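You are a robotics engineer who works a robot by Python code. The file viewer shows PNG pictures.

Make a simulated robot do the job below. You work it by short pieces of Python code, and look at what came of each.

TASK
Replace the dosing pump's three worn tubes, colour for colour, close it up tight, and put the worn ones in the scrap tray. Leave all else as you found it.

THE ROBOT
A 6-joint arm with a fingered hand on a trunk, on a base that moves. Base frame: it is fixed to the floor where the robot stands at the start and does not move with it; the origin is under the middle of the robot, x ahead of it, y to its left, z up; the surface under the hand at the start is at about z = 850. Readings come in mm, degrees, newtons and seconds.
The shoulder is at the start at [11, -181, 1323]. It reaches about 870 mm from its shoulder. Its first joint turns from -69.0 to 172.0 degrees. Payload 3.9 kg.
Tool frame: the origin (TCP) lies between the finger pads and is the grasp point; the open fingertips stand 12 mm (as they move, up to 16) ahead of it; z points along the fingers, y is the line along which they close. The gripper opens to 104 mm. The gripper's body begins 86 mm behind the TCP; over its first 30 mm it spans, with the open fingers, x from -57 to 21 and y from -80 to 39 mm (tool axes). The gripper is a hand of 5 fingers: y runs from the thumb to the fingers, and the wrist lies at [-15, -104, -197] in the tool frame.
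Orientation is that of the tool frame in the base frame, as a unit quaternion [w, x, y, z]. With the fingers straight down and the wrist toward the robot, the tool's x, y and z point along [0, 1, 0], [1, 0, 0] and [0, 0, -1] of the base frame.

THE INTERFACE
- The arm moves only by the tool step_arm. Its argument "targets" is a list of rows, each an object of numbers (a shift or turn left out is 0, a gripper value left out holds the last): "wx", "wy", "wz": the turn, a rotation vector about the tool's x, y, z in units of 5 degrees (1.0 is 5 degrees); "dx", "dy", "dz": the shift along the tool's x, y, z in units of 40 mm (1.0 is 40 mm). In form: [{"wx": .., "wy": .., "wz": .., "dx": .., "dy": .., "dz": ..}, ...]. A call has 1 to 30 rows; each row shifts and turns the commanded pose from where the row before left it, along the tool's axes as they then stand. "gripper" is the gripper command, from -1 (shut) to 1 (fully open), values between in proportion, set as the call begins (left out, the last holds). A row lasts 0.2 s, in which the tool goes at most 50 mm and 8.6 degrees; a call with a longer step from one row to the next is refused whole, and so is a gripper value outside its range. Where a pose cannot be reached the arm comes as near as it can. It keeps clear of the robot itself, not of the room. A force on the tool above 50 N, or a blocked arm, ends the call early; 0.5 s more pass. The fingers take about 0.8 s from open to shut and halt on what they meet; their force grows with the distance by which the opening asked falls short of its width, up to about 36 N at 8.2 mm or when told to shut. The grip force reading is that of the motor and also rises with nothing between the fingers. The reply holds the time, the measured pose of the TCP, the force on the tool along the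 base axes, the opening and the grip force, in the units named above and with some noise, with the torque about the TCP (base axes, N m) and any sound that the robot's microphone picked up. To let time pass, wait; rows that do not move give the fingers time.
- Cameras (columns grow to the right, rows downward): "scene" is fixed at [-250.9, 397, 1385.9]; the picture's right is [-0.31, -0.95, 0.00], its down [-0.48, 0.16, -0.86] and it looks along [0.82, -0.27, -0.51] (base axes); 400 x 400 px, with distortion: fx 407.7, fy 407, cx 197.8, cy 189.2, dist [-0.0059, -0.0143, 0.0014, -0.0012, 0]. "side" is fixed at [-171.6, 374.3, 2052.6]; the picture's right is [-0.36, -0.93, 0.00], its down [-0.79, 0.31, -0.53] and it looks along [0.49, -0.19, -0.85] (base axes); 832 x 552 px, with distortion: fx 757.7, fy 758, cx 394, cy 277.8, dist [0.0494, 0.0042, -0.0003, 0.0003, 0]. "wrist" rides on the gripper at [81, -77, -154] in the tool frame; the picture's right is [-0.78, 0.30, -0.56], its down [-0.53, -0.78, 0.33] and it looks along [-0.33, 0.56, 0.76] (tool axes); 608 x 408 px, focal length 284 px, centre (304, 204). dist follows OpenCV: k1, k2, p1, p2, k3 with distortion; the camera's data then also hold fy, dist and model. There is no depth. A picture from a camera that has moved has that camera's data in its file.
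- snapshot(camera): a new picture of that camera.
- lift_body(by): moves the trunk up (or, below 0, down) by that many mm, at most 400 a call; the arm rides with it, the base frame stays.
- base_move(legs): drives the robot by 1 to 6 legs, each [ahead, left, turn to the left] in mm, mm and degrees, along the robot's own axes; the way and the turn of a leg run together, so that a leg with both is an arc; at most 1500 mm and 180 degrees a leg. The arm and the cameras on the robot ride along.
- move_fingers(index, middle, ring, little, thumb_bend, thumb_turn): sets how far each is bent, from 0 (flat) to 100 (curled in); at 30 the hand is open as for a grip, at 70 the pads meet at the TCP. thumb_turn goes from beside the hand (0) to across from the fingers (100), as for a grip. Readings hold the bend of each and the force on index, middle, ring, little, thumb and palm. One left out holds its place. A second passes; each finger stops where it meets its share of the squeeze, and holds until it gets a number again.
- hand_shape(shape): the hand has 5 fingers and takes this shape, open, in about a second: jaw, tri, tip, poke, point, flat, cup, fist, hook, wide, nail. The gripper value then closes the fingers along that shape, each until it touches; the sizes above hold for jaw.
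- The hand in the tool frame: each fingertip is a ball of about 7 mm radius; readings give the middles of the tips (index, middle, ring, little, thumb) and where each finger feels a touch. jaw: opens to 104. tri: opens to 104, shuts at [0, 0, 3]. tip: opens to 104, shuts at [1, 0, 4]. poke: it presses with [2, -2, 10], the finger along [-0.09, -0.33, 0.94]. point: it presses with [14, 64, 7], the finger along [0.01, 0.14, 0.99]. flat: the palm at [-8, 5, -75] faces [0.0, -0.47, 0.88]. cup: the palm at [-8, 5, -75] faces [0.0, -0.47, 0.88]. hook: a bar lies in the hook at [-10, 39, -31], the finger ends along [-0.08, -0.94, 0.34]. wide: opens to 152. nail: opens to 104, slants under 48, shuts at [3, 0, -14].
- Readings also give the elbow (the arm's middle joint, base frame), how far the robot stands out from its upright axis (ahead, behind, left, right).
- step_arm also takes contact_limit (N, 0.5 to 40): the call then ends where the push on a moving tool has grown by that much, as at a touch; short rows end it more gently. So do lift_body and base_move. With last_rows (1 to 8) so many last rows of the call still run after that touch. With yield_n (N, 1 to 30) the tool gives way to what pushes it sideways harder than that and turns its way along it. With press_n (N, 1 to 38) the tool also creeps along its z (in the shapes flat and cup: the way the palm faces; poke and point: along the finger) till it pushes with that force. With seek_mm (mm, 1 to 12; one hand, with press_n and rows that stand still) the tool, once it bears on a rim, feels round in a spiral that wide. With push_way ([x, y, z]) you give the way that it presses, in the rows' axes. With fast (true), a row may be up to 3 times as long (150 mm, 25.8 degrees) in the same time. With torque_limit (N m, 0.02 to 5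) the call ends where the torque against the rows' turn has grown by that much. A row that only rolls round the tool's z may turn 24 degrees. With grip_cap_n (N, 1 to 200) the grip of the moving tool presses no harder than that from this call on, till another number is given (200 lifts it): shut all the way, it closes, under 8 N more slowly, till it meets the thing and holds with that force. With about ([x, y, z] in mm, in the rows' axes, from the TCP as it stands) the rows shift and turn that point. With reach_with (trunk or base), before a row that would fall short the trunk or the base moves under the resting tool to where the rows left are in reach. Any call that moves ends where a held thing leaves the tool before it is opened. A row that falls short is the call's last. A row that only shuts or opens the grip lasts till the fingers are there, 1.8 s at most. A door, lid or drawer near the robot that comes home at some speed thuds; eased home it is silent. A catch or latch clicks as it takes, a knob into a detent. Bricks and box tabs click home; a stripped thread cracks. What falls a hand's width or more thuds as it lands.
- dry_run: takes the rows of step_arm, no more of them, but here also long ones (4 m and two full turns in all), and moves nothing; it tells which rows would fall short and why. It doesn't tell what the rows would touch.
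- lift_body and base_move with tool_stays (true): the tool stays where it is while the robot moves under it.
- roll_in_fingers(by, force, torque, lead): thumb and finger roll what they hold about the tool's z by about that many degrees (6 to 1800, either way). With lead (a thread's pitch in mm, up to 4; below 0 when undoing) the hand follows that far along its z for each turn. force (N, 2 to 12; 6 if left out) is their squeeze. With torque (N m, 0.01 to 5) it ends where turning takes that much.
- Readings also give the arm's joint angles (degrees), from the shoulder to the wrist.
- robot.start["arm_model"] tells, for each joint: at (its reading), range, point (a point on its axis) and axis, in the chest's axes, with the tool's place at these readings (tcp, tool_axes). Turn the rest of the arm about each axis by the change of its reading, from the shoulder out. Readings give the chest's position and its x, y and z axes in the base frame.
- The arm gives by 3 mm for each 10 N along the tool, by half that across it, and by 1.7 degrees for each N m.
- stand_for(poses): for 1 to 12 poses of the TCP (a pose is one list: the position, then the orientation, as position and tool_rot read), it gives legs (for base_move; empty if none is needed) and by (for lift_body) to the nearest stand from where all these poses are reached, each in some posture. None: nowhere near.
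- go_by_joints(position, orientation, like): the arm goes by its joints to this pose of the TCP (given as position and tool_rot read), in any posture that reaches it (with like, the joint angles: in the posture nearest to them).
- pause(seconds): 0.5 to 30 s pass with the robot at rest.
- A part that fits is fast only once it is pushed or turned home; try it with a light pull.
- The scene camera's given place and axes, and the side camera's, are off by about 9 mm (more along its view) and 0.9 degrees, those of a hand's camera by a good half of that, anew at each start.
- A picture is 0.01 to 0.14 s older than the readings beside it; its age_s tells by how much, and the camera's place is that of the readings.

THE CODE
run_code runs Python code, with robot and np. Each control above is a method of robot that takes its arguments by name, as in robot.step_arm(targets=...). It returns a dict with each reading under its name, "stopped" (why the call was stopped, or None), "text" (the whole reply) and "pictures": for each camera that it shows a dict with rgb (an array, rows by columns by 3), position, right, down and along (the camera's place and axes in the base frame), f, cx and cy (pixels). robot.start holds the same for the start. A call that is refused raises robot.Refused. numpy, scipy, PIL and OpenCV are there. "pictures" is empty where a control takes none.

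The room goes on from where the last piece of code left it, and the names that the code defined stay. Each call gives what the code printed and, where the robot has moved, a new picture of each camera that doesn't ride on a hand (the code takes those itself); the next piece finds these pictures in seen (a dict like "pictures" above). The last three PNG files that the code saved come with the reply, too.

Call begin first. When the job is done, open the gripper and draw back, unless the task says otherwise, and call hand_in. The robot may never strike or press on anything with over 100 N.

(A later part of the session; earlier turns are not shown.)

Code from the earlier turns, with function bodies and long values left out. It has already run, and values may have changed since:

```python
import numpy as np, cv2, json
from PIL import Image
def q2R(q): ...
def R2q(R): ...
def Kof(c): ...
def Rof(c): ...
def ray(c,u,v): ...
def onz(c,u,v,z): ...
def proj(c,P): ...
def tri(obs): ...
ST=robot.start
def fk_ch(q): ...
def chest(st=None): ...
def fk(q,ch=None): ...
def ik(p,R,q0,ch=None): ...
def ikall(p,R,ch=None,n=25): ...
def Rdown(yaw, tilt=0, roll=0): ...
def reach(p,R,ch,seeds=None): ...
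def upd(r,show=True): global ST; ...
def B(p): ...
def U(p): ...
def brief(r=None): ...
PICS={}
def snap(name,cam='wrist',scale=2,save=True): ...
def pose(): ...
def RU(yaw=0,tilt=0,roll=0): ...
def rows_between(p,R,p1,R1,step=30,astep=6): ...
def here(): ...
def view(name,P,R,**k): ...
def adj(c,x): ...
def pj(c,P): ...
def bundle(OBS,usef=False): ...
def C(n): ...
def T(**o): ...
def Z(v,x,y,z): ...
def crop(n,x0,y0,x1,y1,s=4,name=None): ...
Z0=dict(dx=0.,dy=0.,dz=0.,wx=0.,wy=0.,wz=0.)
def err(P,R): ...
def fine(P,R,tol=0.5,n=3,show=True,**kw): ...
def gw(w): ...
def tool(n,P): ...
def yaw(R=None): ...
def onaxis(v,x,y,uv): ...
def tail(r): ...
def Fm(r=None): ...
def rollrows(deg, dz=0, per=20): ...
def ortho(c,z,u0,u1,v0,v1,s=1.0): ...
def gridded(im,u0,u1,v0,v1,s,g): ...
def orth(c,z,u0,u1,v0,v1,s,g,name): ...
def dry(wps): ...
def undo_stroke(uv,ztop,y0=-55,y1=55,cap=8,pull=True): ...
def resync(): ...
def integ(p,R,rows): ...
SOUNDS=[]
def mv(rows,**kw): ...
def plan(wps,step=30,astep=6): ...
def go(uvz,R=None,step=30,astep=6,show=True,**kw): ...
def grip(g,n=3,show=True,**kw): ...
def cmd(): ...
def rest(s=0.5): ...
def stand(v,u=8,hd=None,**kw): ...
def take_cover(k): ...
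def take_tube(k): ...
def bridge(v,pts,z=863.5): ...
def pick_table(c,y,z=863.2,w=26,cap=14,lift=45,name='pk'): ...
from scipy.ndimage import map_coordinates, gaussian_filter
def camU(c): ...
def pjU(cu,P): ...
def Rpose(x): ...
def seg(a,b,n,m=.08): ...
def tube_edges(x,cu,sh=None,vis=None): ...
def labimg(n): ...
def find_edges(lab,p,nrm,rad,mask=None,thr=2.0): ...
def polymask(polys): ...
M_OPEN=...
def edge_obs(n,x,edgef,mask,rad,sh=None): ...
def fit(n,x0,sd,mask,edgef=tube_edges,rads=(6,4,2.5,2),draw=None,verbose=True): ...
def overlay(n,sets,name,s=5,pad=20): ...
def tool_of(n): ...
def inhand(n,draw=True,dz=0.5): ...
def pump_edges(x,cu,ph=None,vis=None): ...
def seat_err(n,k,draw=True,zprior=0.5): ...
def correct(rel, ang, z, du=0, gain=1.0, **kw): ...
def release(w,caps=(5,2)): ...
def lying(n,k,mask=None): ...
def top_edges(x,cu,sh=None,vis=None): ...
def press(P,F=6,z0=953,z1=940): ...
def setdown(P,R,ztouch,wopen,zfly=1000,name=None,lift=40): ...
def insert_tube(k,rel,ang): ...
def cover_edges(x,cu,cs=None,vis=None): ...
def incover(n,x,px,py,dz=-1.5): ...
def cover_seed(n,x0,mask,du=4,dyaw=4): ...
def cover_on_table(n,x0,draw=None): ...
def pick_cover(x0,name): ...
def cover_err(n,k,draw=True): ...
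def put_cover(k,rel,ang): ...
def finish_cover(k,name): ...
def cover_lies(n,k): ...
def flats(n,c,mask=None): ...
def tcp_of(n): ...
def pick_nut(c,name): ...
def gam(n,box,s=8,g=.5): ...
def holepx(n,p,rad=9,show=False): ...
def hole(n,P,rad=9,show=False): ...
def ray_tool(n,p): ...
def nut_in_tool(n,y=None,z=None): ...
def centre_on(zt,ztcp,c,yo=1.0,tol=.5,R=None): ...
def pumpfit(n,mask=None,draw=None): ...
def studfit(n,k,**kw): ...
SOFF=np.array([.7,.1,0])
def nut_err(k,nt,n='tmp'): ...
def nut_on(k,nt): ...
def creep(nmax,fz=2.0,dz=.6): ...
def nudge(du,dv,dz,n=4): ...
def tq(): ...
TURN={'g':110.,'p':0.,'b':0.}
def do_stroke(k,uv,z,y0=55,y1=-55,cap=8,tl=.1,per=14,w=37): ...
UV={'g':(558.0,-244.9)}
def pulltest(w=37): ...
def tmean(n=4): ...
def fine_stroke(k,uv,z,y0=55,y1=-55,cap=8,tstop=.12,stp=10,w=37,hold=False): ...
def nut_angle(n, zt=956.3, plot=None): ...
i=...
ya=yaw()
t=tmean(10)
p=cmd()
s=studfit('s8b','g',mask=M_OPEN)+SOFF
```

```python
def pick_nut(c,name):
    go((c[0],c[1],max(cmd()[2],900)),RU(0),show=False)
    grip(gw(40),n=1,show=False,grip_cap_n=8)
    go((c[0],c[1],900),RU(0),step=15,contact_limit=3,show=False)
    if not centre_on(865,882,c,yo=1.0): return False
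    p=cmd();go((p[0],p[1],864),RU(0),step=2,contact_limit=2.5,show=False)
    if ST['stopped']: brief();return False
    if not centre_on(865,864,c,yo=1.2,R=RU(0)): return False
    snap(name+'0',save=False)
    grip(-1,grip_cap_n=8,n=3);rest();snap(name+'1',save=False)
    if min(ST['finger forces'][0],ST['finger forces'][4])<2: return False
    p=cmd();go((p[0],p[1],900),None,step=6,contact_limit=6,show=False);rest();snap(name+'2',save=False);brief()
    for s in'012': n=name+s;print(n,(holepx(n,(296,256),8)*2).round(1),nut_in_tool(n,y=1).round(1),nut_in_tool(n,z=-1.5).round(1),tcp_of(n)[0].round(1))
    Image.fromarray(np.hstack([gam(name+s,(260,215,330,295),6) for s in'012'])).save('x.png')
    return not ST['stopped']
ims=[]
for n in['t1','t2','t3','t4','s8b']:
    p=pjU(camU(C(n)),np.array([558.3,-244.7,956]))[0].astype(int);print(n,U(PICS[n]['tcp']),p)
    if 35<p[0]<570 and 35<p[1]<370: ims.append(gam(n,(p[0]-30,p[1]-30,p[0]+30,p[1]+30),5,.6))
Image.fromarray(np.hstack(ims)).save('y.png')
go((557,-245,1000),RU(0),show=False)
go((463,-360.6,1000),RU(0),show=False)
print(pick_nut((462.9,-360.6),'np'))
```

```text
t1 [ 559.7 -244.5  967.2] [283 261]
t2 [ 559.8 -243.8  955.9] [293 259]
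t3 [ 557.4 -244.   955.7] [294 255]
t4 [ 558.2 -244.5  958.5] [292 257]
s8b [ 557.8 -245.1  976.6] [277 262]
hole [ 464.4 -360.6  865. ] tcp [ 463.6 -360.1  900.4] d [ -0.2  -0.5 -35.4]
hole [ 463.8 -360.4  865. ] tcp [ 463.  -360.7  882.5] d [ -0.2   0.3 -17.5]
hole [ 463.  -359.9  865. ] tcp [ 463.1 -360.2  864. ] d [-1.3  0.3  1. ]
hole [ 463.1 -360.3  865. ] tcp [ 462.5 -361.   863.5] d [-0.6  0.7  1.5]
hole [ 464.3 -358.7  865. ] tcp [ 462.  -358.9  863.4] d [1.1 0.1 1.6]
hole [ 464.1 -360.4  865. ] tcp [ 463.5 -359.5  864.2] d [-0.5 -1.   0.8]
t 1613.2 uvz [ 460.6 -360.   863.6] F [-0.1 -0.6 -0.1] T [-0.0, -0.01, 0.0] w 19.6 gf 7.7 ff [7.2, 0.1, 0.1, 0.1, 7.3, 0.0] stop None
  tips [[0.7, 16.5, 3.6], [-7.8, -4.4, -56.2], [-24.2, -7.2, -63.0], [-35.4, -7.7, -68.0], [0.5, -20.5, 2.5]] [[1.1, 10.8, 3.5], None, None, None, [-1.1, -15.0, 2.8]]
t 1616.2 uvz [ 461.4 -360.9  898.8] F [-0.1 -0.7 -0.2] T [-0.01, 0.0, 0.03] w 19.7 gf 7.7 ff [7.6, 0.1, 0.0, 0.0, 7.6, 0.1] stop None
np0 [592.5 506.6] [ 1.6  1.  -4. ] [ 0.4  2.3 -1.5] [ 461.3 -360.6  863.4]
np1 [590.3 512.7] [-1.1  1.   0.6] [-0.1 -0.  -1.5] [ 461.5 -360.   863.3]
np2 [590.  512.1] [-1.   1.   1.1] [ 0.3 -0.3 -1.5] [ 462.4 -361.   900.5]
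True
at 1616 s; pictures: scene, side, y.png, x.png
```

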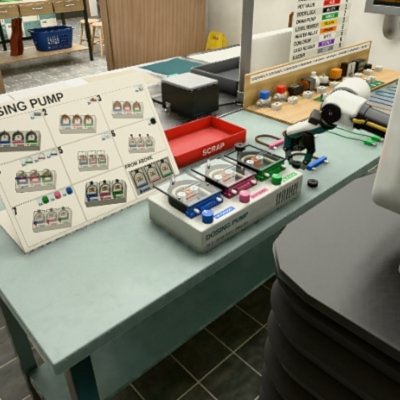

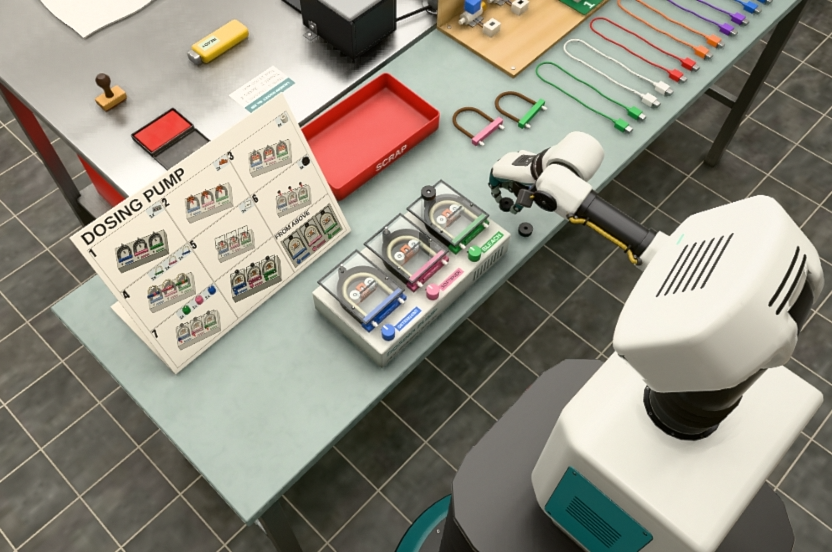

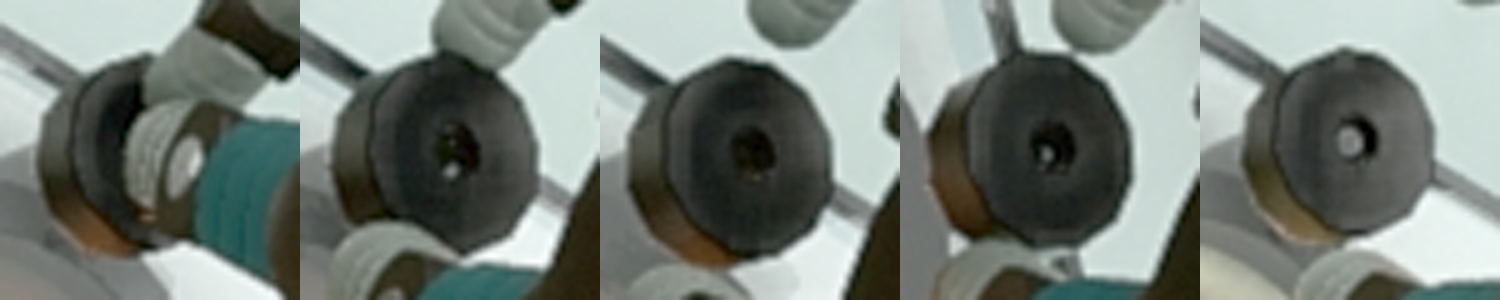

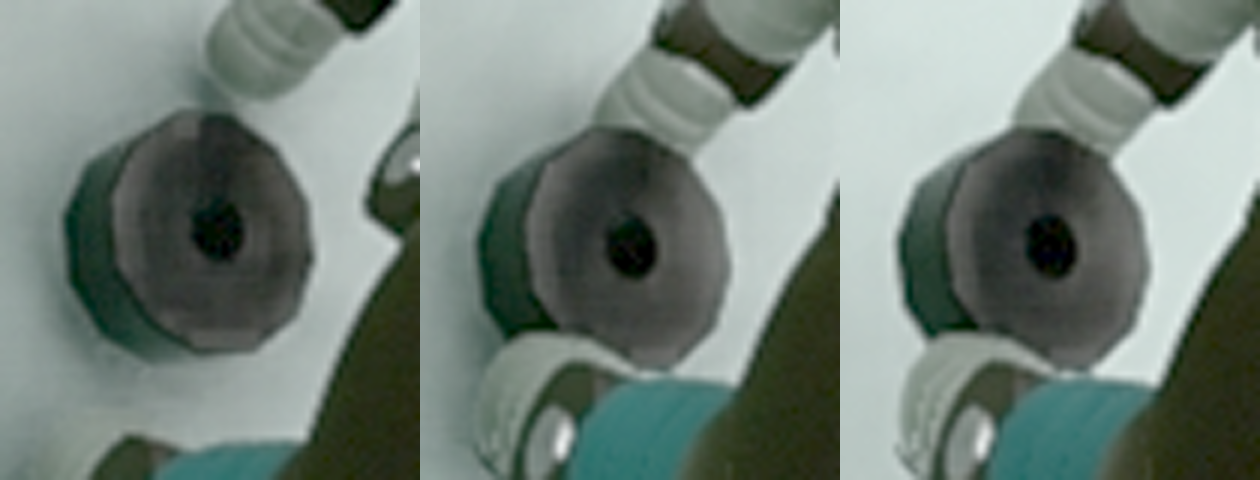

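```python
SOFF=np.array([.55,.1,0])
p=cmd();go((p[0],p[1],1000),RU(0),step=20,show=False)
go((520,-340,1003),RU(0),step=20,show=False)
stand(152)
go((559.3,-135,1000),RU(0),step=15,show=False)
go((559.3,-135,992),RU(0),step=4,contact_limit=3);rest();snap('s2',save=False)
nt=(1.0,-1.0,-3.0);print(nut_in_tool('s2',z=-3),ST['fingertips'])
s=studfit('s2','p');print(s,(pjU(camU(C('s2')),s+SOFF)*2).round(1))
d=nut_on('p',nt);brief()
Image.fromarray(np.hstack([gam(n,(240,215,330,305),6,.6) for n in['s2','tmp','s3']])).save('x.png')
```

```text
base [  6.2 151.1   0. ] 0.1 tcp [ 518.8 -233.9 1004.5] -0.3 None
t 1625.4 uvz [ 558.2 -135.2  991. ] F [-0.4 -1.3  0.3] T [0.0, -0.01, -0.03] w 19.6 gf 7.5 ff [7.9, 0.1, 0.1, 0.0, 7.8, 0.0] stop None
[ 1.1 -0.6 -3. ] [[0.7, 16.5, 3.6], [-8.6, -2.5, -58.8], [-25.0, -4.3, -65.2], [-36.8, -5.3, -71.1], [0.2, -19.8, 2.6]]
[ 556.4 -134.   953.4] [[535.8 531.4]]
stud-nutbottom [  1.   -0.6 -25.4] tcp [ 559.3 -134.9  990.4] F [-0.1  0.1  0.2] tilt [0.1 0.1]
stud-nutbottom [-0.3 -2.  -3.6] tcp [ 558.9 -134.1  969.4] F [-0.1 -0.4 -0.1] tilt [0.1 0.2]
stud-nutbottom [-0.  -0.3 -3.8] tcp [ 559.7 -135.7  969.3] F [-0.3  0.1 -0.1] tilt [0.1 0.2]
stopped in row 22: the force on the tool changed by as much as was asked; the commanded pose now lies on the row's line, as far along as the tool got
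stud-nutbottom [-0.2 -0.1  8.8] tcp [ 559.2 -136.3  958.1] F [ 1.2  0.4 -0.8] tilt [0.1 0.2]
t 1636.1 uvz [ 559.2 -136.3  958.1] F [1.2 0.2 0.5] T [0.0, -0.01, 0.0] w 19.6 gf 8.2 ff [8.1, 0.0, 0.1, 0.0, 7.1, 0.0] stop None
at 1636 s; pictures: scene, side, x.png
```

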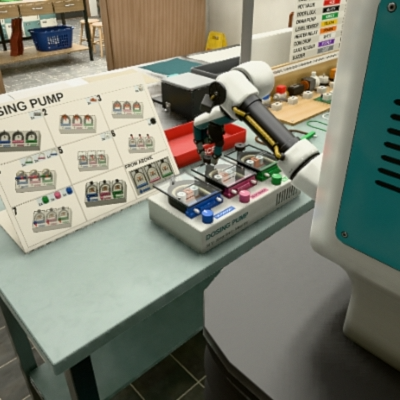

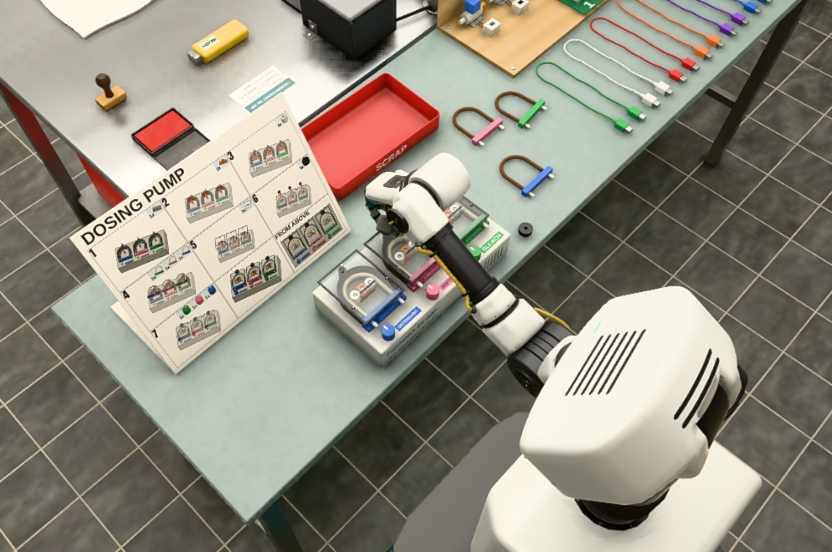

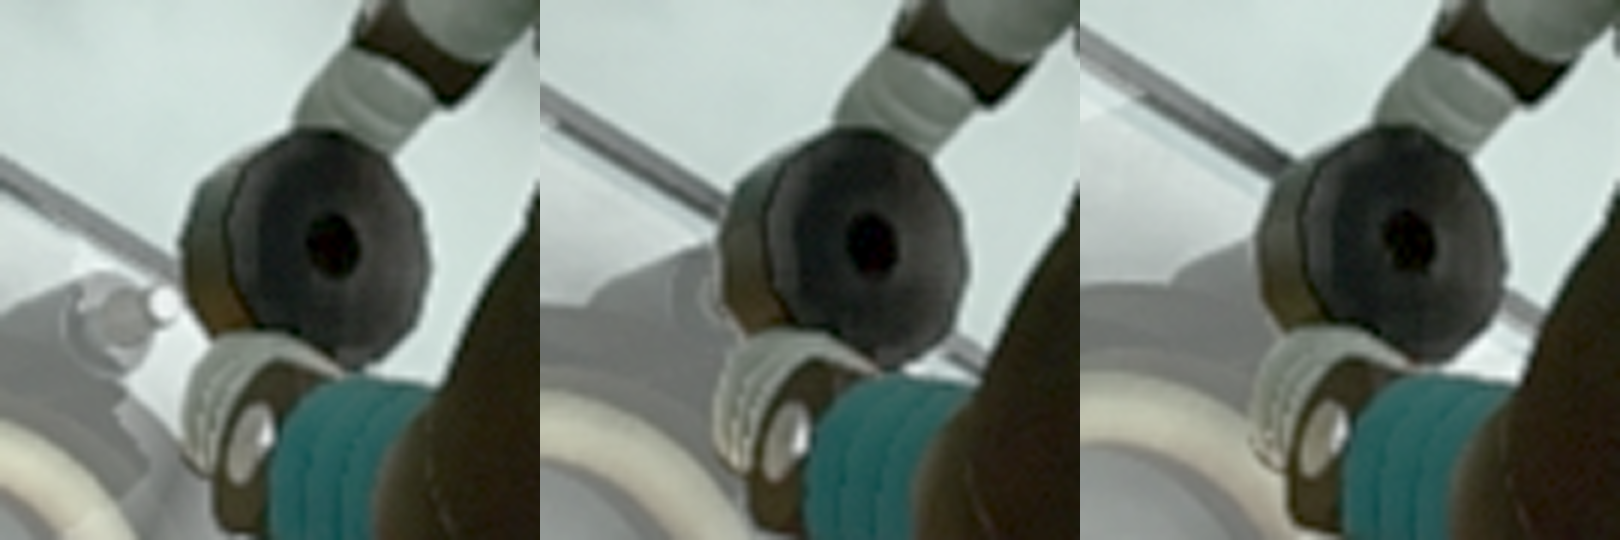

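```python
def seat_and_start(k,nt):
    F=Fm()
    for i in range(14):
        lat=np.where(abs(F[:2])>.6,np.clip(F[:2]*.25,-.5,.5),0)
        F=nudge(lat[0],lat[1],-.5 if F[2]<1.8 else 0)
        if F[2]>1.8 and np.hypot(*F[:2])<1.1: break
    else: return False
    if here()[2]>960: print('too high');return False
    ya=yaw();mv(rollrows(-55,per=11)+[dict(Z0)]*3,torque_limit=.12,about=[nt[0]*.7,nt[1]*.7,0.]);TURN[k]+=ya-yaw();brief();print(Fm(),yaw(),ST['touch'])
    if ST['stopped']: return False
    release(38);return True
print(seat_and_start('p',nt))
UV['p']=(558.3,-134.6)
for i in range(2):
    o=do_stroke('p',UV['p'],958.3-TURN['p']/400)
    if o!='on': break
if o=='on': print(pulltest())
```

```text
nudge [0.31, 0.0, -0.5] [ 559.4 -136.3  958.1] [ 0.3  1.1 -0.2]
nudge [0.0, 0.28, -0.5] [ 559.6 -136.1  957.9] [-1.5  0.3  0.6]
nudge [-0.38, 0.0, -0.5] [ 559.3 -135.8  957.7] [ 0.5 -0.3  1.4]
nudge [0.0, 0.0, -0.5] [ 559.3 -135.8  957.7] [ 0.8 -0.7  1.9]
t 1642.2 uvz [ 559.8 -136.8  957.2] F [1.5 0.3 2. ] T [-0.02, -0.0, 0.03] w 20.0 gf 8.2 ff [8.5, 0.0, 0.0, 0.0, 7.7, 0.0] stop None
[1.3 0.1 2.1] -55.10162335036878 [[0.9, 12.5, 3.6], None, None, None, [-1.1, -14.5, 2.6]]
eased [3.5, 0.1, 0.0, 0.1, 2.4, 0.0] [ 0.8 -0.5  1.9]
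True
p0 [ 556.9 -134.5  958.6] Fg [-0.   0.6  0.1] 6.3 5.9 | p1 [ 558.6 -135.6  958.3] F [ 4.1  0.8 -0.2] Tz 0.02 yaw -55 turn 165 ([-1.4, 14.1, 3.8], [-0.1, -13.9, 2.0]) None
p0 [ 558.7 -134.4  956.3] Fg [0.3 0.4 0.1] 7.8 7.0 | p1 [ 558.8 -136.2  957.9] F [-0.2 -2.3  0.2] Tz 0.05 yaw -55 turn 275 ([-0.2, 12.1, 4.9], [1.7, -13.8, 3.4]) None
pull [ 0.4 -0.3 -2.3] rose 1.0 asked 2
True
at 1667 s; pictures: scene, side
```

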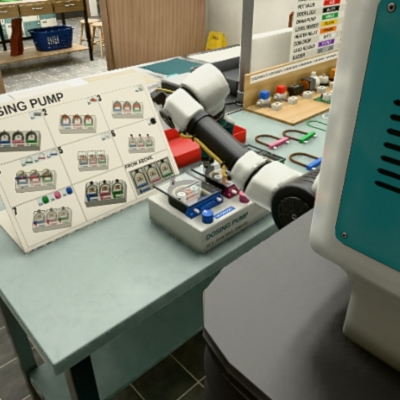

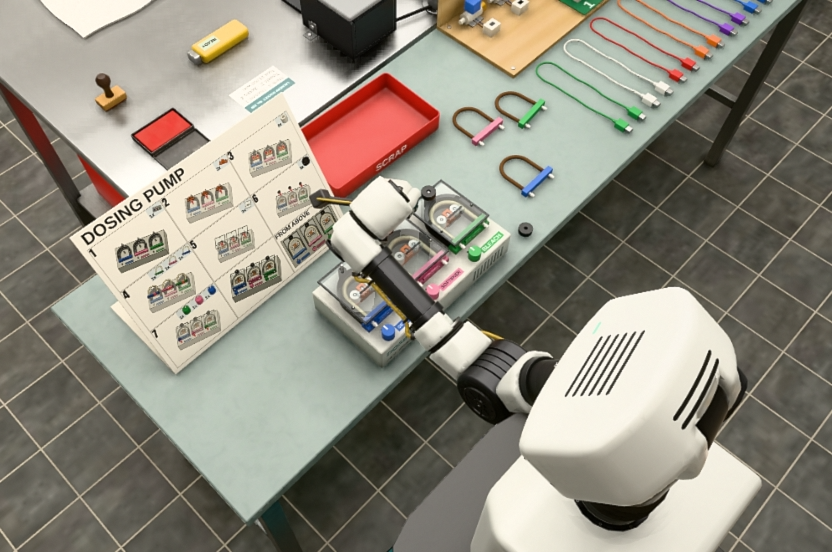

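```python
while TURN['p']<1300:
    o=do_stroke('p',UV['p'],958.3-TURN['p']/400)
    if o!='on': break
print(o)
```

```text
p0 [ 558.  -134.6  957.1] Fg [0.1 0.3 0.1] 7.0 6.9 | p1 [ 557.1 -135.3  957.5] F [ 0.  -2.   0.1] Tz 0.02 yaw -55 turn 385 ([0.8, 12.7, 4.1], [0.9, -12.6, 1.7]) None
p0 [ 558.4 -134.5  956.4] Fg [0.4 0.6 0.1] 7.9 6.6 | p1 [ 558.  -136.8  957.5] F [ 0.2 -2.6  0.3] Tz 0.04 yaw -55 turn 496 ([0.1, 12.3, 4.6], [2.2, -14.2, 3.5]) None
p0 [ 557.8 -135.2  957.3] Fg [ 0.6 -0.3 -0.2] 8.2 7.4 | p1 [ 557.3 -135.3  956.6] F [-0.5 -2.8 -0.5] Tz 0.03 yaw -55 turn 606 ([1.1, 13.4, 4.1], [-1.1, -13.4, 3.2]) None
p0 [ 558.2 -134.6  957.1] Fg [-0.1  0.2 -0.1] 8.3 7.8 | p1 [ 557.6 -136.1  957.5] F [ 0.5 -2.8  0.1] Tz 0.04 yaw -55 turn 716 ([0.8, 13.0, 3.7], [-1.0, -14.1, 2.8]) None
p0 [ 558.7 -134.1  956.3] Fg [ 0.1  0.4 -0. ] 8.5 7.7 | p1 [ 558.9 -135.2  956.9] F [ 0.4 -2.2 -0.2] Tz 0.04 yaw -55 turn 827 ([-1.6, 13.1, 4.1], [-0.1, -14.6, 3.4]) None
p0 [ 558.5 -134.9  956. ] Fg [-0.3 -0.5  0.1] 7.6 7.9 | p1 [ 557.8 -136.   957. ] F [ 0.1 -2.7  0.2] Tz 0.04 yaw -55 turn 937 ([1.5, 12.8, 4.8], [-0.9, -13.4, 2.4]) None
p0 [ 557.4 -134.3  956. ] Fg [-0.3  0.   0. ] 3.1 3.7 | p1 [ 557.4 -134.8  955.7] F [ 1.6 -1.2  0.1] Tz 0.02 yaw -55 turn 1047 ([0.2, 13.0, 4.5], [-1.5, -14.5, 3.0]) None
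p0 [ 558.6 -135.4  955.5] Fg [0.2 0.2 0.1] 8.1 7.5 | p1 [ 557.8 -135.1  955.5] F [-0.  -2.8  0.1] Tz 0.04 yaw -55 turn 1157 ([0.3, 12.2, 3.7], [1.3, -14.1, 3.0]) None
p0 [ 558.2 -135.6  955.4] Fg [0.7 0.1 0.2] 8.4 7.0 | p1 [ 558.  -135.4  955.6] F [ 1.  -2.8  0.2] Tz 0.04 yaw -55 turn 1267 ([1.6, 12.8, 4.6], [-1.9, -14.3, 3.6]) None
p0 [ 558.7 -135.2  955.4] Fg [0.  0.3 0.4] 3.2 3.2 | p1 [ 559.2 -135.6  954.5] F [-0.5 -1.2 -0. ] Tz 0.01 yaw -55 turn 1377 ([-0.8, 12.3, 3.8], [1.3, -13.9, 3.2]) None
on
at 1744 s; pictures: scene, side
```

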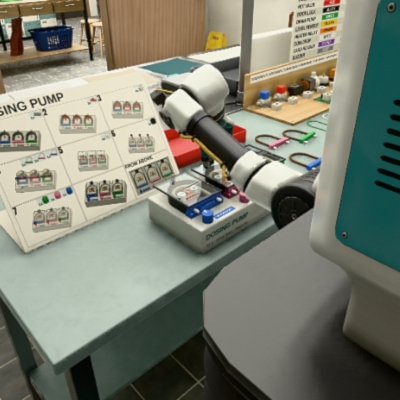

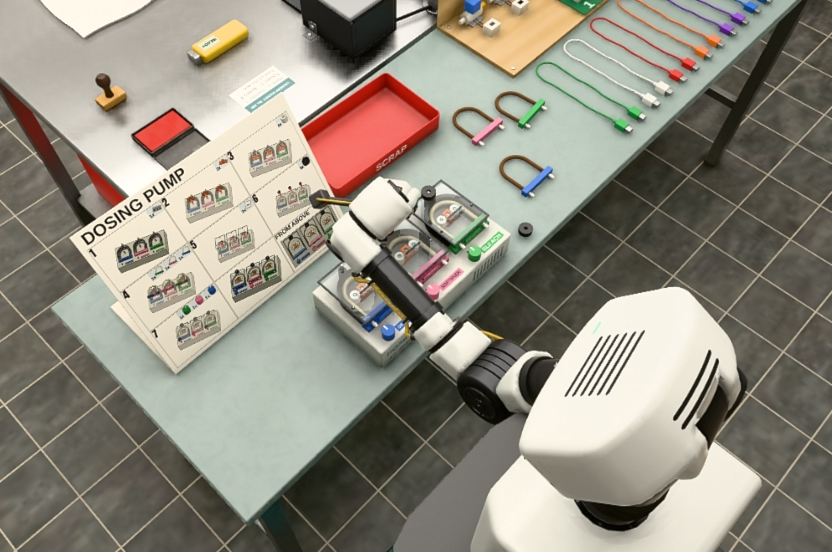

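```python
def fine_stroke(k,uv,z,y0=55,y1=-55,cap=8,tstop=.16,w=37):
    d=y0-yaw()
    if abs(d)>3: mv(rollrows(d))
    go((uv[0],uv[1],z),RU(y0),show=False)
    grip(-1,grip_cap_n=cap,n=3,show=False);t=tmean();snap('tmp',save=False);print('grip',here(),Fm(),ST['finger forces'],round(t,3),nut_angle('tmp')[0])
    out='on';hist=[]
    while True:
        stp=10 if t<.115 else 5
        if yaw()-stp<y1-3: break
        ya=yaw();mv(rollrows(-stp,per=5)+[dict(Z0)]*2,torque_limit=.2);st=ST['stopped'];F=Fm();TURN[k]+=ya-yaw();t=tmean(5 if stp==10 else 8);tch=ST.get('touch');snap('tmp',save=False);hist.append(t)
        print(round(TURN[k]),'Tz',round(t,3),'F',F,ST['finger forces'][0],ST['finger forces'][4],tch and (tch[0] and tch[0][0],tch[4] and tch[4][0]),'ang',nut_angle('tmp')[0],st and st[:50])
        if np.mean(hist[-2:])>tstop or t>tstop+.025: out='tight';break
        if st: out='stop';break
        if np.hypot(*F[:2])>6: out='side';break
    if t>.08: mv(rollrows(5,per=5)+[dict(Z0)])
    release(w);return out
for i in range(3):
    o=fine_stroke('p',UV['p'],955);print(o)
    if o not in('on','side'): break
print(SOUNDS)
```

```text
grip [ 557.7 -134.7  955.6] [ 0.4 -2.1  0.7] [6.7, 0.0, 0.1, 0.0, 8.4, 0.0] -0.042 27.0
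1387 Tz 0.034 F [-0.5 -1.7 -0.2] 7.1 8.0 (1.7, 0.2) ang 19.0 None
1397 Tz 0.03 F [ 0.6 -2.4  0. ] 6.5 8.2 (-0.1, -1.5) ang 8.5 None
1407 Tz 0.016 F [ 0.8 -3.  -0. ] 7.7 7.3 (0.0, -1.1) ang 28.0 None
1417 Tz 0.024 F [ 1.1 -2.8 -0.3] 8.0 6.6 (0.2, -0.1) ang 21.0 None
1427 Tz 0.036 F [ 0.9 -3.3  0.3] 7.5 7.3 (0.1, -0.2) ang 7.0 None
1437 Tz 0.03 F [ 0.5 -3.7 -0.1] 7.8 6.8 (-0.2, -0.9) ang 29.5 None
1447 Tz 0.066 F [ 0.3 -3.6 -0.3] 8.0 6.6 (0.2, -0.8) ang 18.0 None
1457 Tz 0.034 F [ 1.2 -2.5 -0.1] 8.4 6.4 (0.3, 0.3) ang 14.0 None
1467 Tz 0.04 F [ 1.1 -2.5  0.8] 8.5 5.8 (0.7, -0.2) ang 2.0 None
1477 Tz 0.05 F [ 0.9 -3.3  0.1] 8.6 6.2 (0.0, 0.6) ang 20.5 None
1487 Tz 0.084 F [-0.6 -3.   0.4] 8.9 6.2 (0.9, -0.1) ang 12.5 None
eased [3.2, 0.0, 0.0, 0.0, 1.8, 0.1] [ 0.8 -1.8  0.1]
on
grip [ 559.2 -134.   955.2] [-0.5 -0.4  0.6] [7.9, 0.1, 0.1, 0.1, 8.0, 0.1] -0.053 19.5
1497 Tz 0.044 F [ 0.6  0.7 -0.1] 8.0 7.2 (0.5, -3.5) ang 14.0 None
1507 Tz 0.094 F [ 0.5  0.2 -0.3] 7.6 7.0 (1.1, 0.4) ang 5.5 None
1517 Tz 0.116 F [ 0.9 -0.5 -0.1] 7.4 7.3 (0.9, 0.3) ang 28.0 None
1522 Tz 0.109 F [0.7 0.2 0.2] 7.8 7.5 (0.6, 0.4) ang 25.0 None
1532 Tz 0.112 F [ 1.2 -0.2 -0. ] 8.6 7.3 (0.3, 0.0) ang 20.5 None
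1542 Tz 0.158 F [ 0.5  0.5 -0.1] 8.2 7.9 (0.4, 0.8) ang 9.5 None
1547 Tz 0.164 F [ 0.9  0.5 -0.1] 9.5 7.7 (1.4, 0.8) ang 6.0 None
eased [3.5, 0.0, 0.1, 0.0, 2.7, 0.0] [0.5 0.8 0.2]
tight
[]
at 1803 s; pictures: scene, side
```

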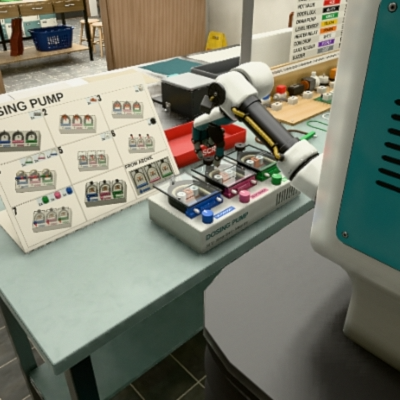

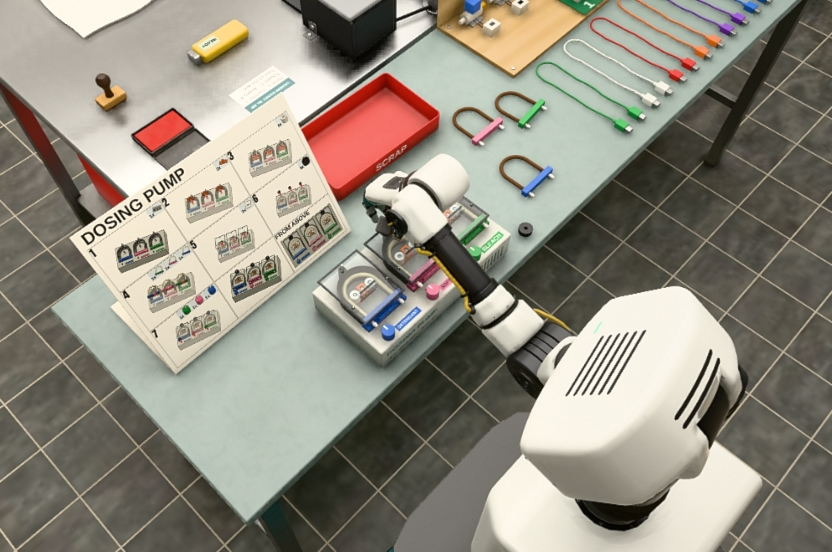

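```python
p=cmd();go((p[0],p[1],977),None,step=4,contact_limit=3,show=False)
go((557.2,-135,977),RU(0),show=False);rest();snap('s8p')
go((557.2,-135,1003),RU(0),show=False)
print(dry([((470,-361,1003),RU(0)),((440,-361,960),RU(0)),((412.3,-361.6,920),RU(0)),((412.3,-361.6,864),RU(0))]))
go((470,-361,1003),RU(0),show=False)
go((440,-361,960),RU(0),show=False)
go((412.3,-361.6,920),RU(0),show=False)
def pick_nut(c,name):
    go((c[0],c[1],max(cmd()[2],900)),RU(0),show=False)
    grip(gw(40),n=1,show=False,grip_cap_n=8)
    go((c[0],c[1],900),RU(0),step=15,contact_limit=3,show=False)
    if not centre_on(866,882,c,yo=1.0): return False
    p=cmd();go((p[0],p[1],864.5),RU(0),step=2,contact_limit=2.5,show=False)
    if ST['stopped']: brief();return False
    if not centre_on(866,864.5,c,yo=1.0,R=RU(0),tol=.7): return False
    snap(name+'0',save=False)
    grip(-1,grip_cap_n=8,n=3);rest();snap(name+'1',save=False)
    if min(ST['finger forces'][0],ST['finger forces'][4])<2: return False
    p=cmd();go((p[0],p[1],900),None,step=6,contact_limit=6,show=False);rest();snap(name+'2',save=False);brief();print(ST['fingertips'],ST['touch'])
    for s in'012': n=name+s;print(n,(holepx(n,(296,256),8)*2).round(1),nut_in_tool(n,y=1).round(1),nut_in_tool(n,z=-2.5).round(1),tcp_of(n)[0].round(1))
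    Image.fromarray(np.hstack([gam(name+s,(260,215,330,295),6) for s in'012'])).save('x.png')
    return not ST['stopped']
print(pick_nut((412.3,-361.6),'nb'))
```

```text
every row is in reach
hole [ 410.1 -363.   866. ] tcp [ 412.3 -362.2  899.4] d [ -3.1  -0.7 -33.4]
hole [ 410.1 -362.6  866. ] tcp [ 408.9 -361.4  882.1] d [  0.2  -1.2 -16.1]
hole [ 409.4 -362.8  866. ] tcp [ 408.6 -362.6  882.1] d [ -0.2  -0.2 -16.1]
hole [ 411.  -362.8  866. ] tcp [ 409.6 -362.9  865.2] d [0.4 0.1 0.8]
t 1823.2 uvz [ 408.9 -363.2  866.6] F [0.2 0.2 0.8] T [-0.0, 0.01, 0.0] w 21.6 gf 8.1 ff [6.8, 0.0, 0.0, 0.0, 6.8, 0.0] stop None
  tips [[-0.8, 17.9, 4.8], [-8.0, -3.3, -56.6], [-25.2, -5.6, -64.0], [-36.7, -8.3, -68.8], [0.3, -18.3, 3.4]] [[-0.7, 13.0, 3.7], None, None, None, [0.7, -13.6, 3.3]]
t 1826.1 uvz [ 409.1 -362.6  899.9] F [-0.4  0.1  0. ] T [-0.0, -0.01, -0.03] w 21.6 gf 8.3 ff [6.9, 0.0, 0.0, 0.0, 6.8, 0.0] stop None
[[-0.8, 17.9, 4.8], [-7.0, -3.4, -58.3], [-26.4, -4.2, -65.2], [-37.3, -6.3, -69.3], [0.3, -18.3, 3.4]] [[-0.5, 13.1, 3.5], None, None, None, [0.1, -12.5, 3.6]]
nb0 [590.3 509.9] [ 0.5  1.  -1.6] [ 1.   0.6 -2.5] [ 409.6 -362.9  865.2]
nb1 [589.9 509.2] [ 0.9  1.  -1.9] [ 1.2  0.7 -2.5] [ 409.5 -362.7  865.1]
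nb2 [589.9 509.9] [ 0.   1.  -0.2] [ 1.2 -0.2 -2.5] [ 410.  -361.3  900.1]
True
at 1826 s; pictures: scene, side, s8p.png, x.png
```

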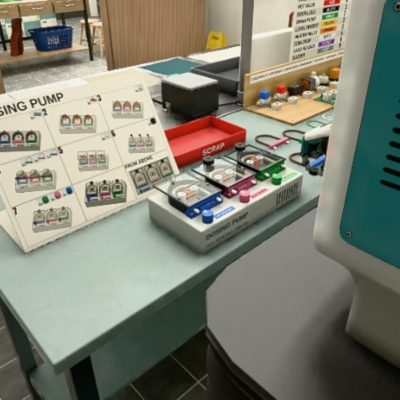

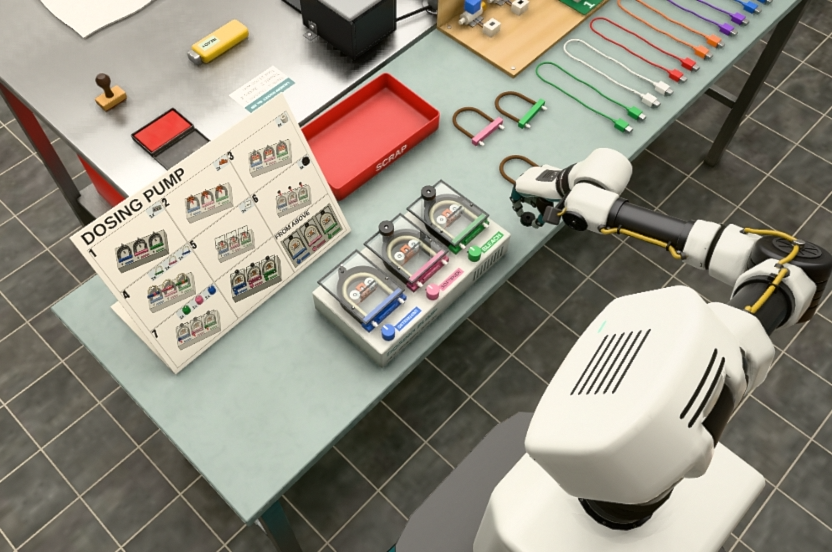

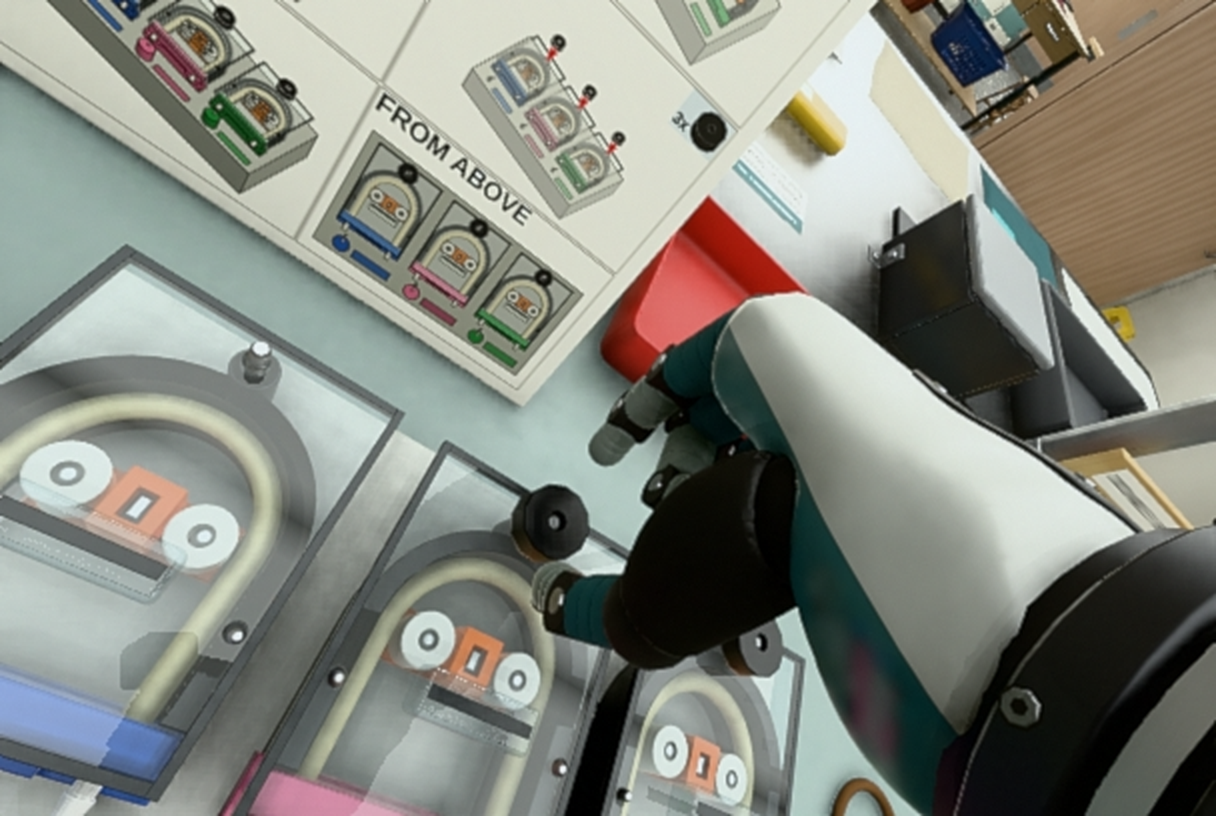

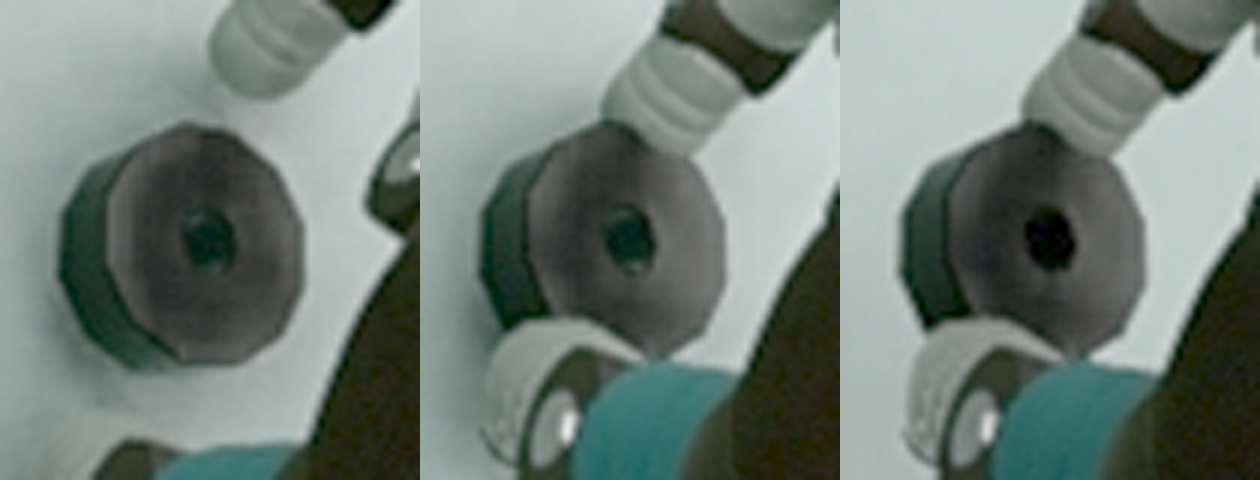

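```python
go((412,-361,925),RU(0),step=20,show=False)
go((440,-361,965),RU(0),step=20,show=False)
go((480,-350,1003),RU(0),step=20,show=False)
go((520,-250,1003),RU(0),step=20,show=False)
stand(262)
go((557.4,-24,1000),RU(0),step=15,show=False)
go((557.4,-24,992),RU(0),step=4,contact_limit=3);rest();snap('s2',save=False)
nt=(.45,.9,-1.2);print(nut_in_tool('s2',z=-1.2),ST['fingertips'])
s=studfit('s2','b');print(s,(pjU(camU(C('s2')),s+SOFF)*2).round(1))
d=nut_on('b',nt);brief()
Image.fromarray(np.hstack([gam(n,(240,215,330,305),6,.6) for n in['s2','tmp','s3']])).save('x.png')
```

```text
base [ 10.1 259.8   0. ] -0.0 tcp [ 521.  -138.3 1001.9] -0.2 None
t 1836.6 uvz [559.  -23.1 993.4] F [ 0.3 -0.1  0.4] T [0.0, -0.01, 0.03] w 21.6 gf 8.4 ff [6.9, 0.0, 0.0, 0.0, 6.8, 0.0] stop None
[ 0.7  1.  -1.2] [[-0.8, 17.9, 4.8], [-7.0, -3.4, -58.3], [-26.4, -4.2, -65.2], [-37.3, -6.3, -69.3], [0.3, -18.3, 3.4]]
[557.6 -24.2 952.4] [[534.9 533.5]]
stud-nutbottom [ -0.1  -1.5 -27.3] tcp [559.  -23.3 993.3] F [-0.6 -0.   0.1] tilt [-0.1 -0.1]
stud-nutbottom [ 0.1 -1.6 -1.8] tcp [558.2 -24.8 969.6] F [-0.3 -0.2 -0. ] tilt [0.  0.2]
stud-nutbottom [ 0.4  0.2 -4.5] tcp [558.  -26.  969.8] F [-0.4 -0.2 -0.1] tilt [0.  0.2]
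stopped in row 21: the force on the tool changed by as much as was asked; the commanded pose now lies on the row's line, as far along as the tool got
stud-nutbottom [-0.3 -0.3  7.4] tcp [558.1 -25.2 958.5] F [-0.1  0.9 -0.5] tilt [0.  0.2]
t 1847.3 uvz [558.1 -25.2 958.5] F [ 0.   0.3 -0.1] T [-0.0, -0.01, 0.03] w 21.3 gf 7.9 ff [7.0, 0.0, 0.1, 0.0, 7.0, 0.0] stop None
at 1847 s; pictures: scene, side, x.png
```

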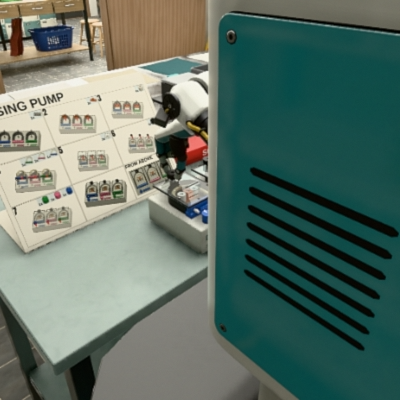

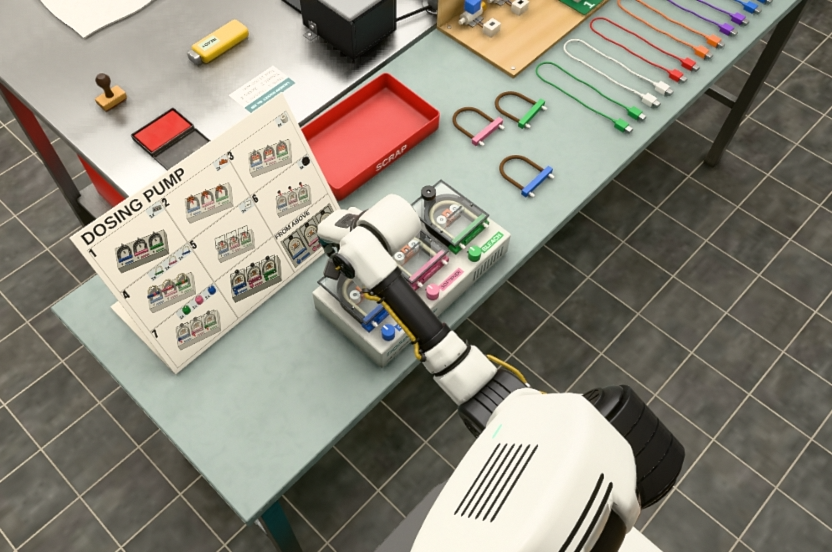

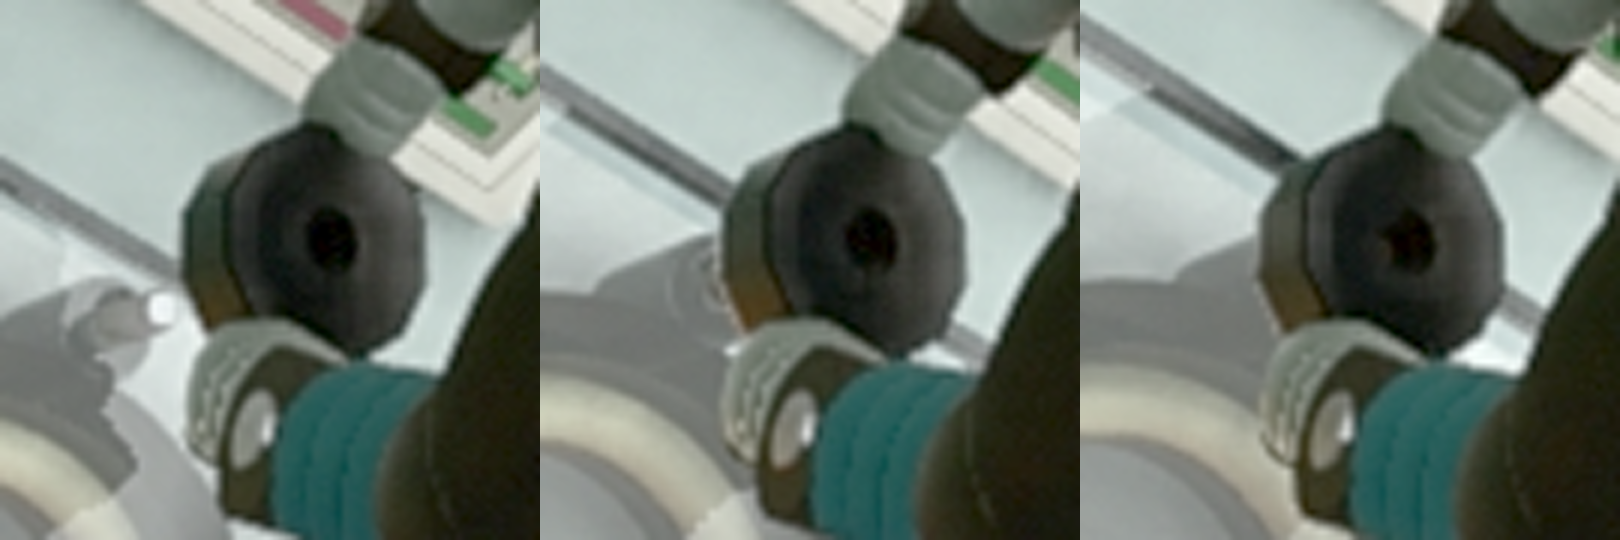

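```python
ok=seat_and_start('b',nt);print(ok)
UV['b']=(558.4,-24.2)
if ok:
    for i in range(2):
        o=do_stroke('b',UV['b'],958.3-TURN['b']/400)
        if o!='on': break
    if o=='on' and pulltest():
        while TURN['b']<1300:
            o=do_stroke('b',UV['b'],958.3-TURN['b']/400)
            if o!='on': break
    print(o)
```

```text
nudge [0.0, 0.22, -0.5] [558.  -25.6 958.5] [ 0.1  0.7 -0.9]
nudge [0.0, 0.18, -0.5] [558.2 -26.5 958.7] [0.9 3.3 0.6]
nudge [0.23, 0.5, -0.5] [558.1 -26.1 958.5] [2.  1.4 1.5]
nudge [0.49, 0.34, -0.5] [558.2 -26.  958.4] [0.5 1.2 2.2]
nudge [0.0, 0.3, 0.0] [557.6 -25.6 959.4] [-1.1  0.2  1.9]
nudge [-0.28, 0.0, 0.0] [557.6 -25.6 959.4] [-1.3 -0.2  1.8]
nudge [-0.32, 0.0, 0.0] [557.4 -25.2 959.3] [ 0.9 -0.5  2.2]
t 1857.4 uvz [557.5 -25.1 959.1] F [ 3.1 -0.3  3.1] T [-0.01, -0.02, 0.04] w 21.2 gf 8.1 ff [8.7, 0.1, 0.1, 0.0, 6.5, 0.1] stop None
[ 1.9 -1.5  2.3] -54.68879313812437 [[-0.2, 13.3, 3.5], None, None, None, [0.2, -11.8, 3.2]]
eased [3.0, 0.0, 0.0, 0.1, 1.6, 0.1] [ 1.  -1.7  2.3]
True
p0 [558.  -23.4 957.5] Fg [ 0.1 -0.3  0.1] 7.5 7.9 | p1 [558.5 -26.8 958.8] F [-0.8 -2.6 -0.3] Tz 0.0 yaw -56 turn 166 ([1.1, 12.1, 3.4], [-0.8, -14.2, 3.9]) None
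p0 [558.  -25.5 958. ] Fg [-0.5 -0.2  0.1] 7.0 7.8 | p1 [558.2 -25.5 958. ] F [-0.5 -1.1 -0.3] Tz 0.05 yaw -55 turn 276 ([-0.7, 12.8, 4.1], [-0.4, -13.1, 3.2]) None
pull [ 0.5 -0.5 -3.9] rose 1.5 asked 3
p0 [559.3 -25.  958.5] Fg [-0.1 -0.5  0.1] 6.3 7.6 | p1 [557.3 -24.2 956.4] F [-0.6 -2.3 -0.3] Tz 0.02 yaw -55 turn 386 ([-0.4, 12.6, 4.5], [-0.3, -12.6, 2.8]) None
p0 [558.1 -25.4 958. ] Fg [0.2 0.2 0. ] 6.9 6.5 | p1 [557.8 -25.6 957.8] F [ 0.1 -2.1  0.4] Tz 0.02 yaw -55 turn 496 ([-0.9, 14.6, 3.7], [1.4, -13.8, 3.1]) None
p0 [559.2 -24.8 956.6] Fg [ 0.3 -0.3 -0.1] 8.2 8.3 | p1 [558.6 -25.4 956.2] F [ 1.4 -2.   0. ] Tz 0.01 yaw -55 turn 606 ([0.1, 13.7, 4.0], [-1.0, -13.0, 3.0]) None
p0 [558.7 -24.3 957.6] Fg [-0.2 -0.5  0.3] 6.6 7.6 | p1 [558.6 -25.1 957.3] F [-0.5 -2.4  0.2] Tz 0.0 yaw -55 turn 716 ([0.4, 13.7, 4.4], [-0.3, -13.1, 2.5]) None
p0 [559.5 -23.8 956.5] Fg [ 0.1 -0.  -0. ] 3.3 3.4 | p1 [559.3 -24.8 957. ] F [-1.5 -2.7  0.8] Tz 0.01 yaw -55 turn 826 ([-0.3, 13.1, 3.5], [0.5, -14.3, 2.9]) None
p0 [558.3 -24.2 955.6] Fg [0.6 0.6 0.1] 7.9 6.5 | p1 [556.7 -25.8 955.7] F [ 1.4 -3.2  0.2] Tz 0.05 yaw -55 turn 936 ([-0.2, 13.3, 5.2], [0.4, -13.0, 3.2]) None
p0 [557.8 -24.7 956.5] Fg [-0.1 -0.2 -0. ] 3.3 3.8 | p1 [559.2 -25.6 956.3] F [-0.  -2.3  0. ] Tz 0.0 yaw -55 turn 1046 ([0.1, 13.3, 3.4], [-1.1, -13.6, 1.2]) None
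p0 [557.9 -25.5 955.4] Fg [ 0.3  0.4 -0.1] 6.8 6.8 | p1 [558.8 -25.5 955.4] F [ 1.5 -1.8  0.2] Tz 0.05 yaw -55 turn 1156 ([-2.1, 13.8, 3.5], [0.8, -14.5, 3.0]) None
p0 [559.  -23.8 955.7] Fg [-0.1  0.2  0.4] 7.8 7.6 | p1 [558.  -25.7 955.9] F [ 1.5 -3.3 -0. ] Tz 0.06 yaw -55 turn 1266 ([0.1, 13.4, 4.2], [-1.1, -13.7, 3.1]) None
p0 [559.5 -24.  954.6] Fg [-0.1 -0.1  0.1] 3.5 3.4 | p1 [559.4 -24.4 955.5] F [ 3.9 -1.8  0.2] Tz 0.03 yaw -55 turn 1376 ([0.7, 12.7, 4.6], [0.3, -12.5, 2.6]) None
on
at 1961 s; pictures: scene, side
```

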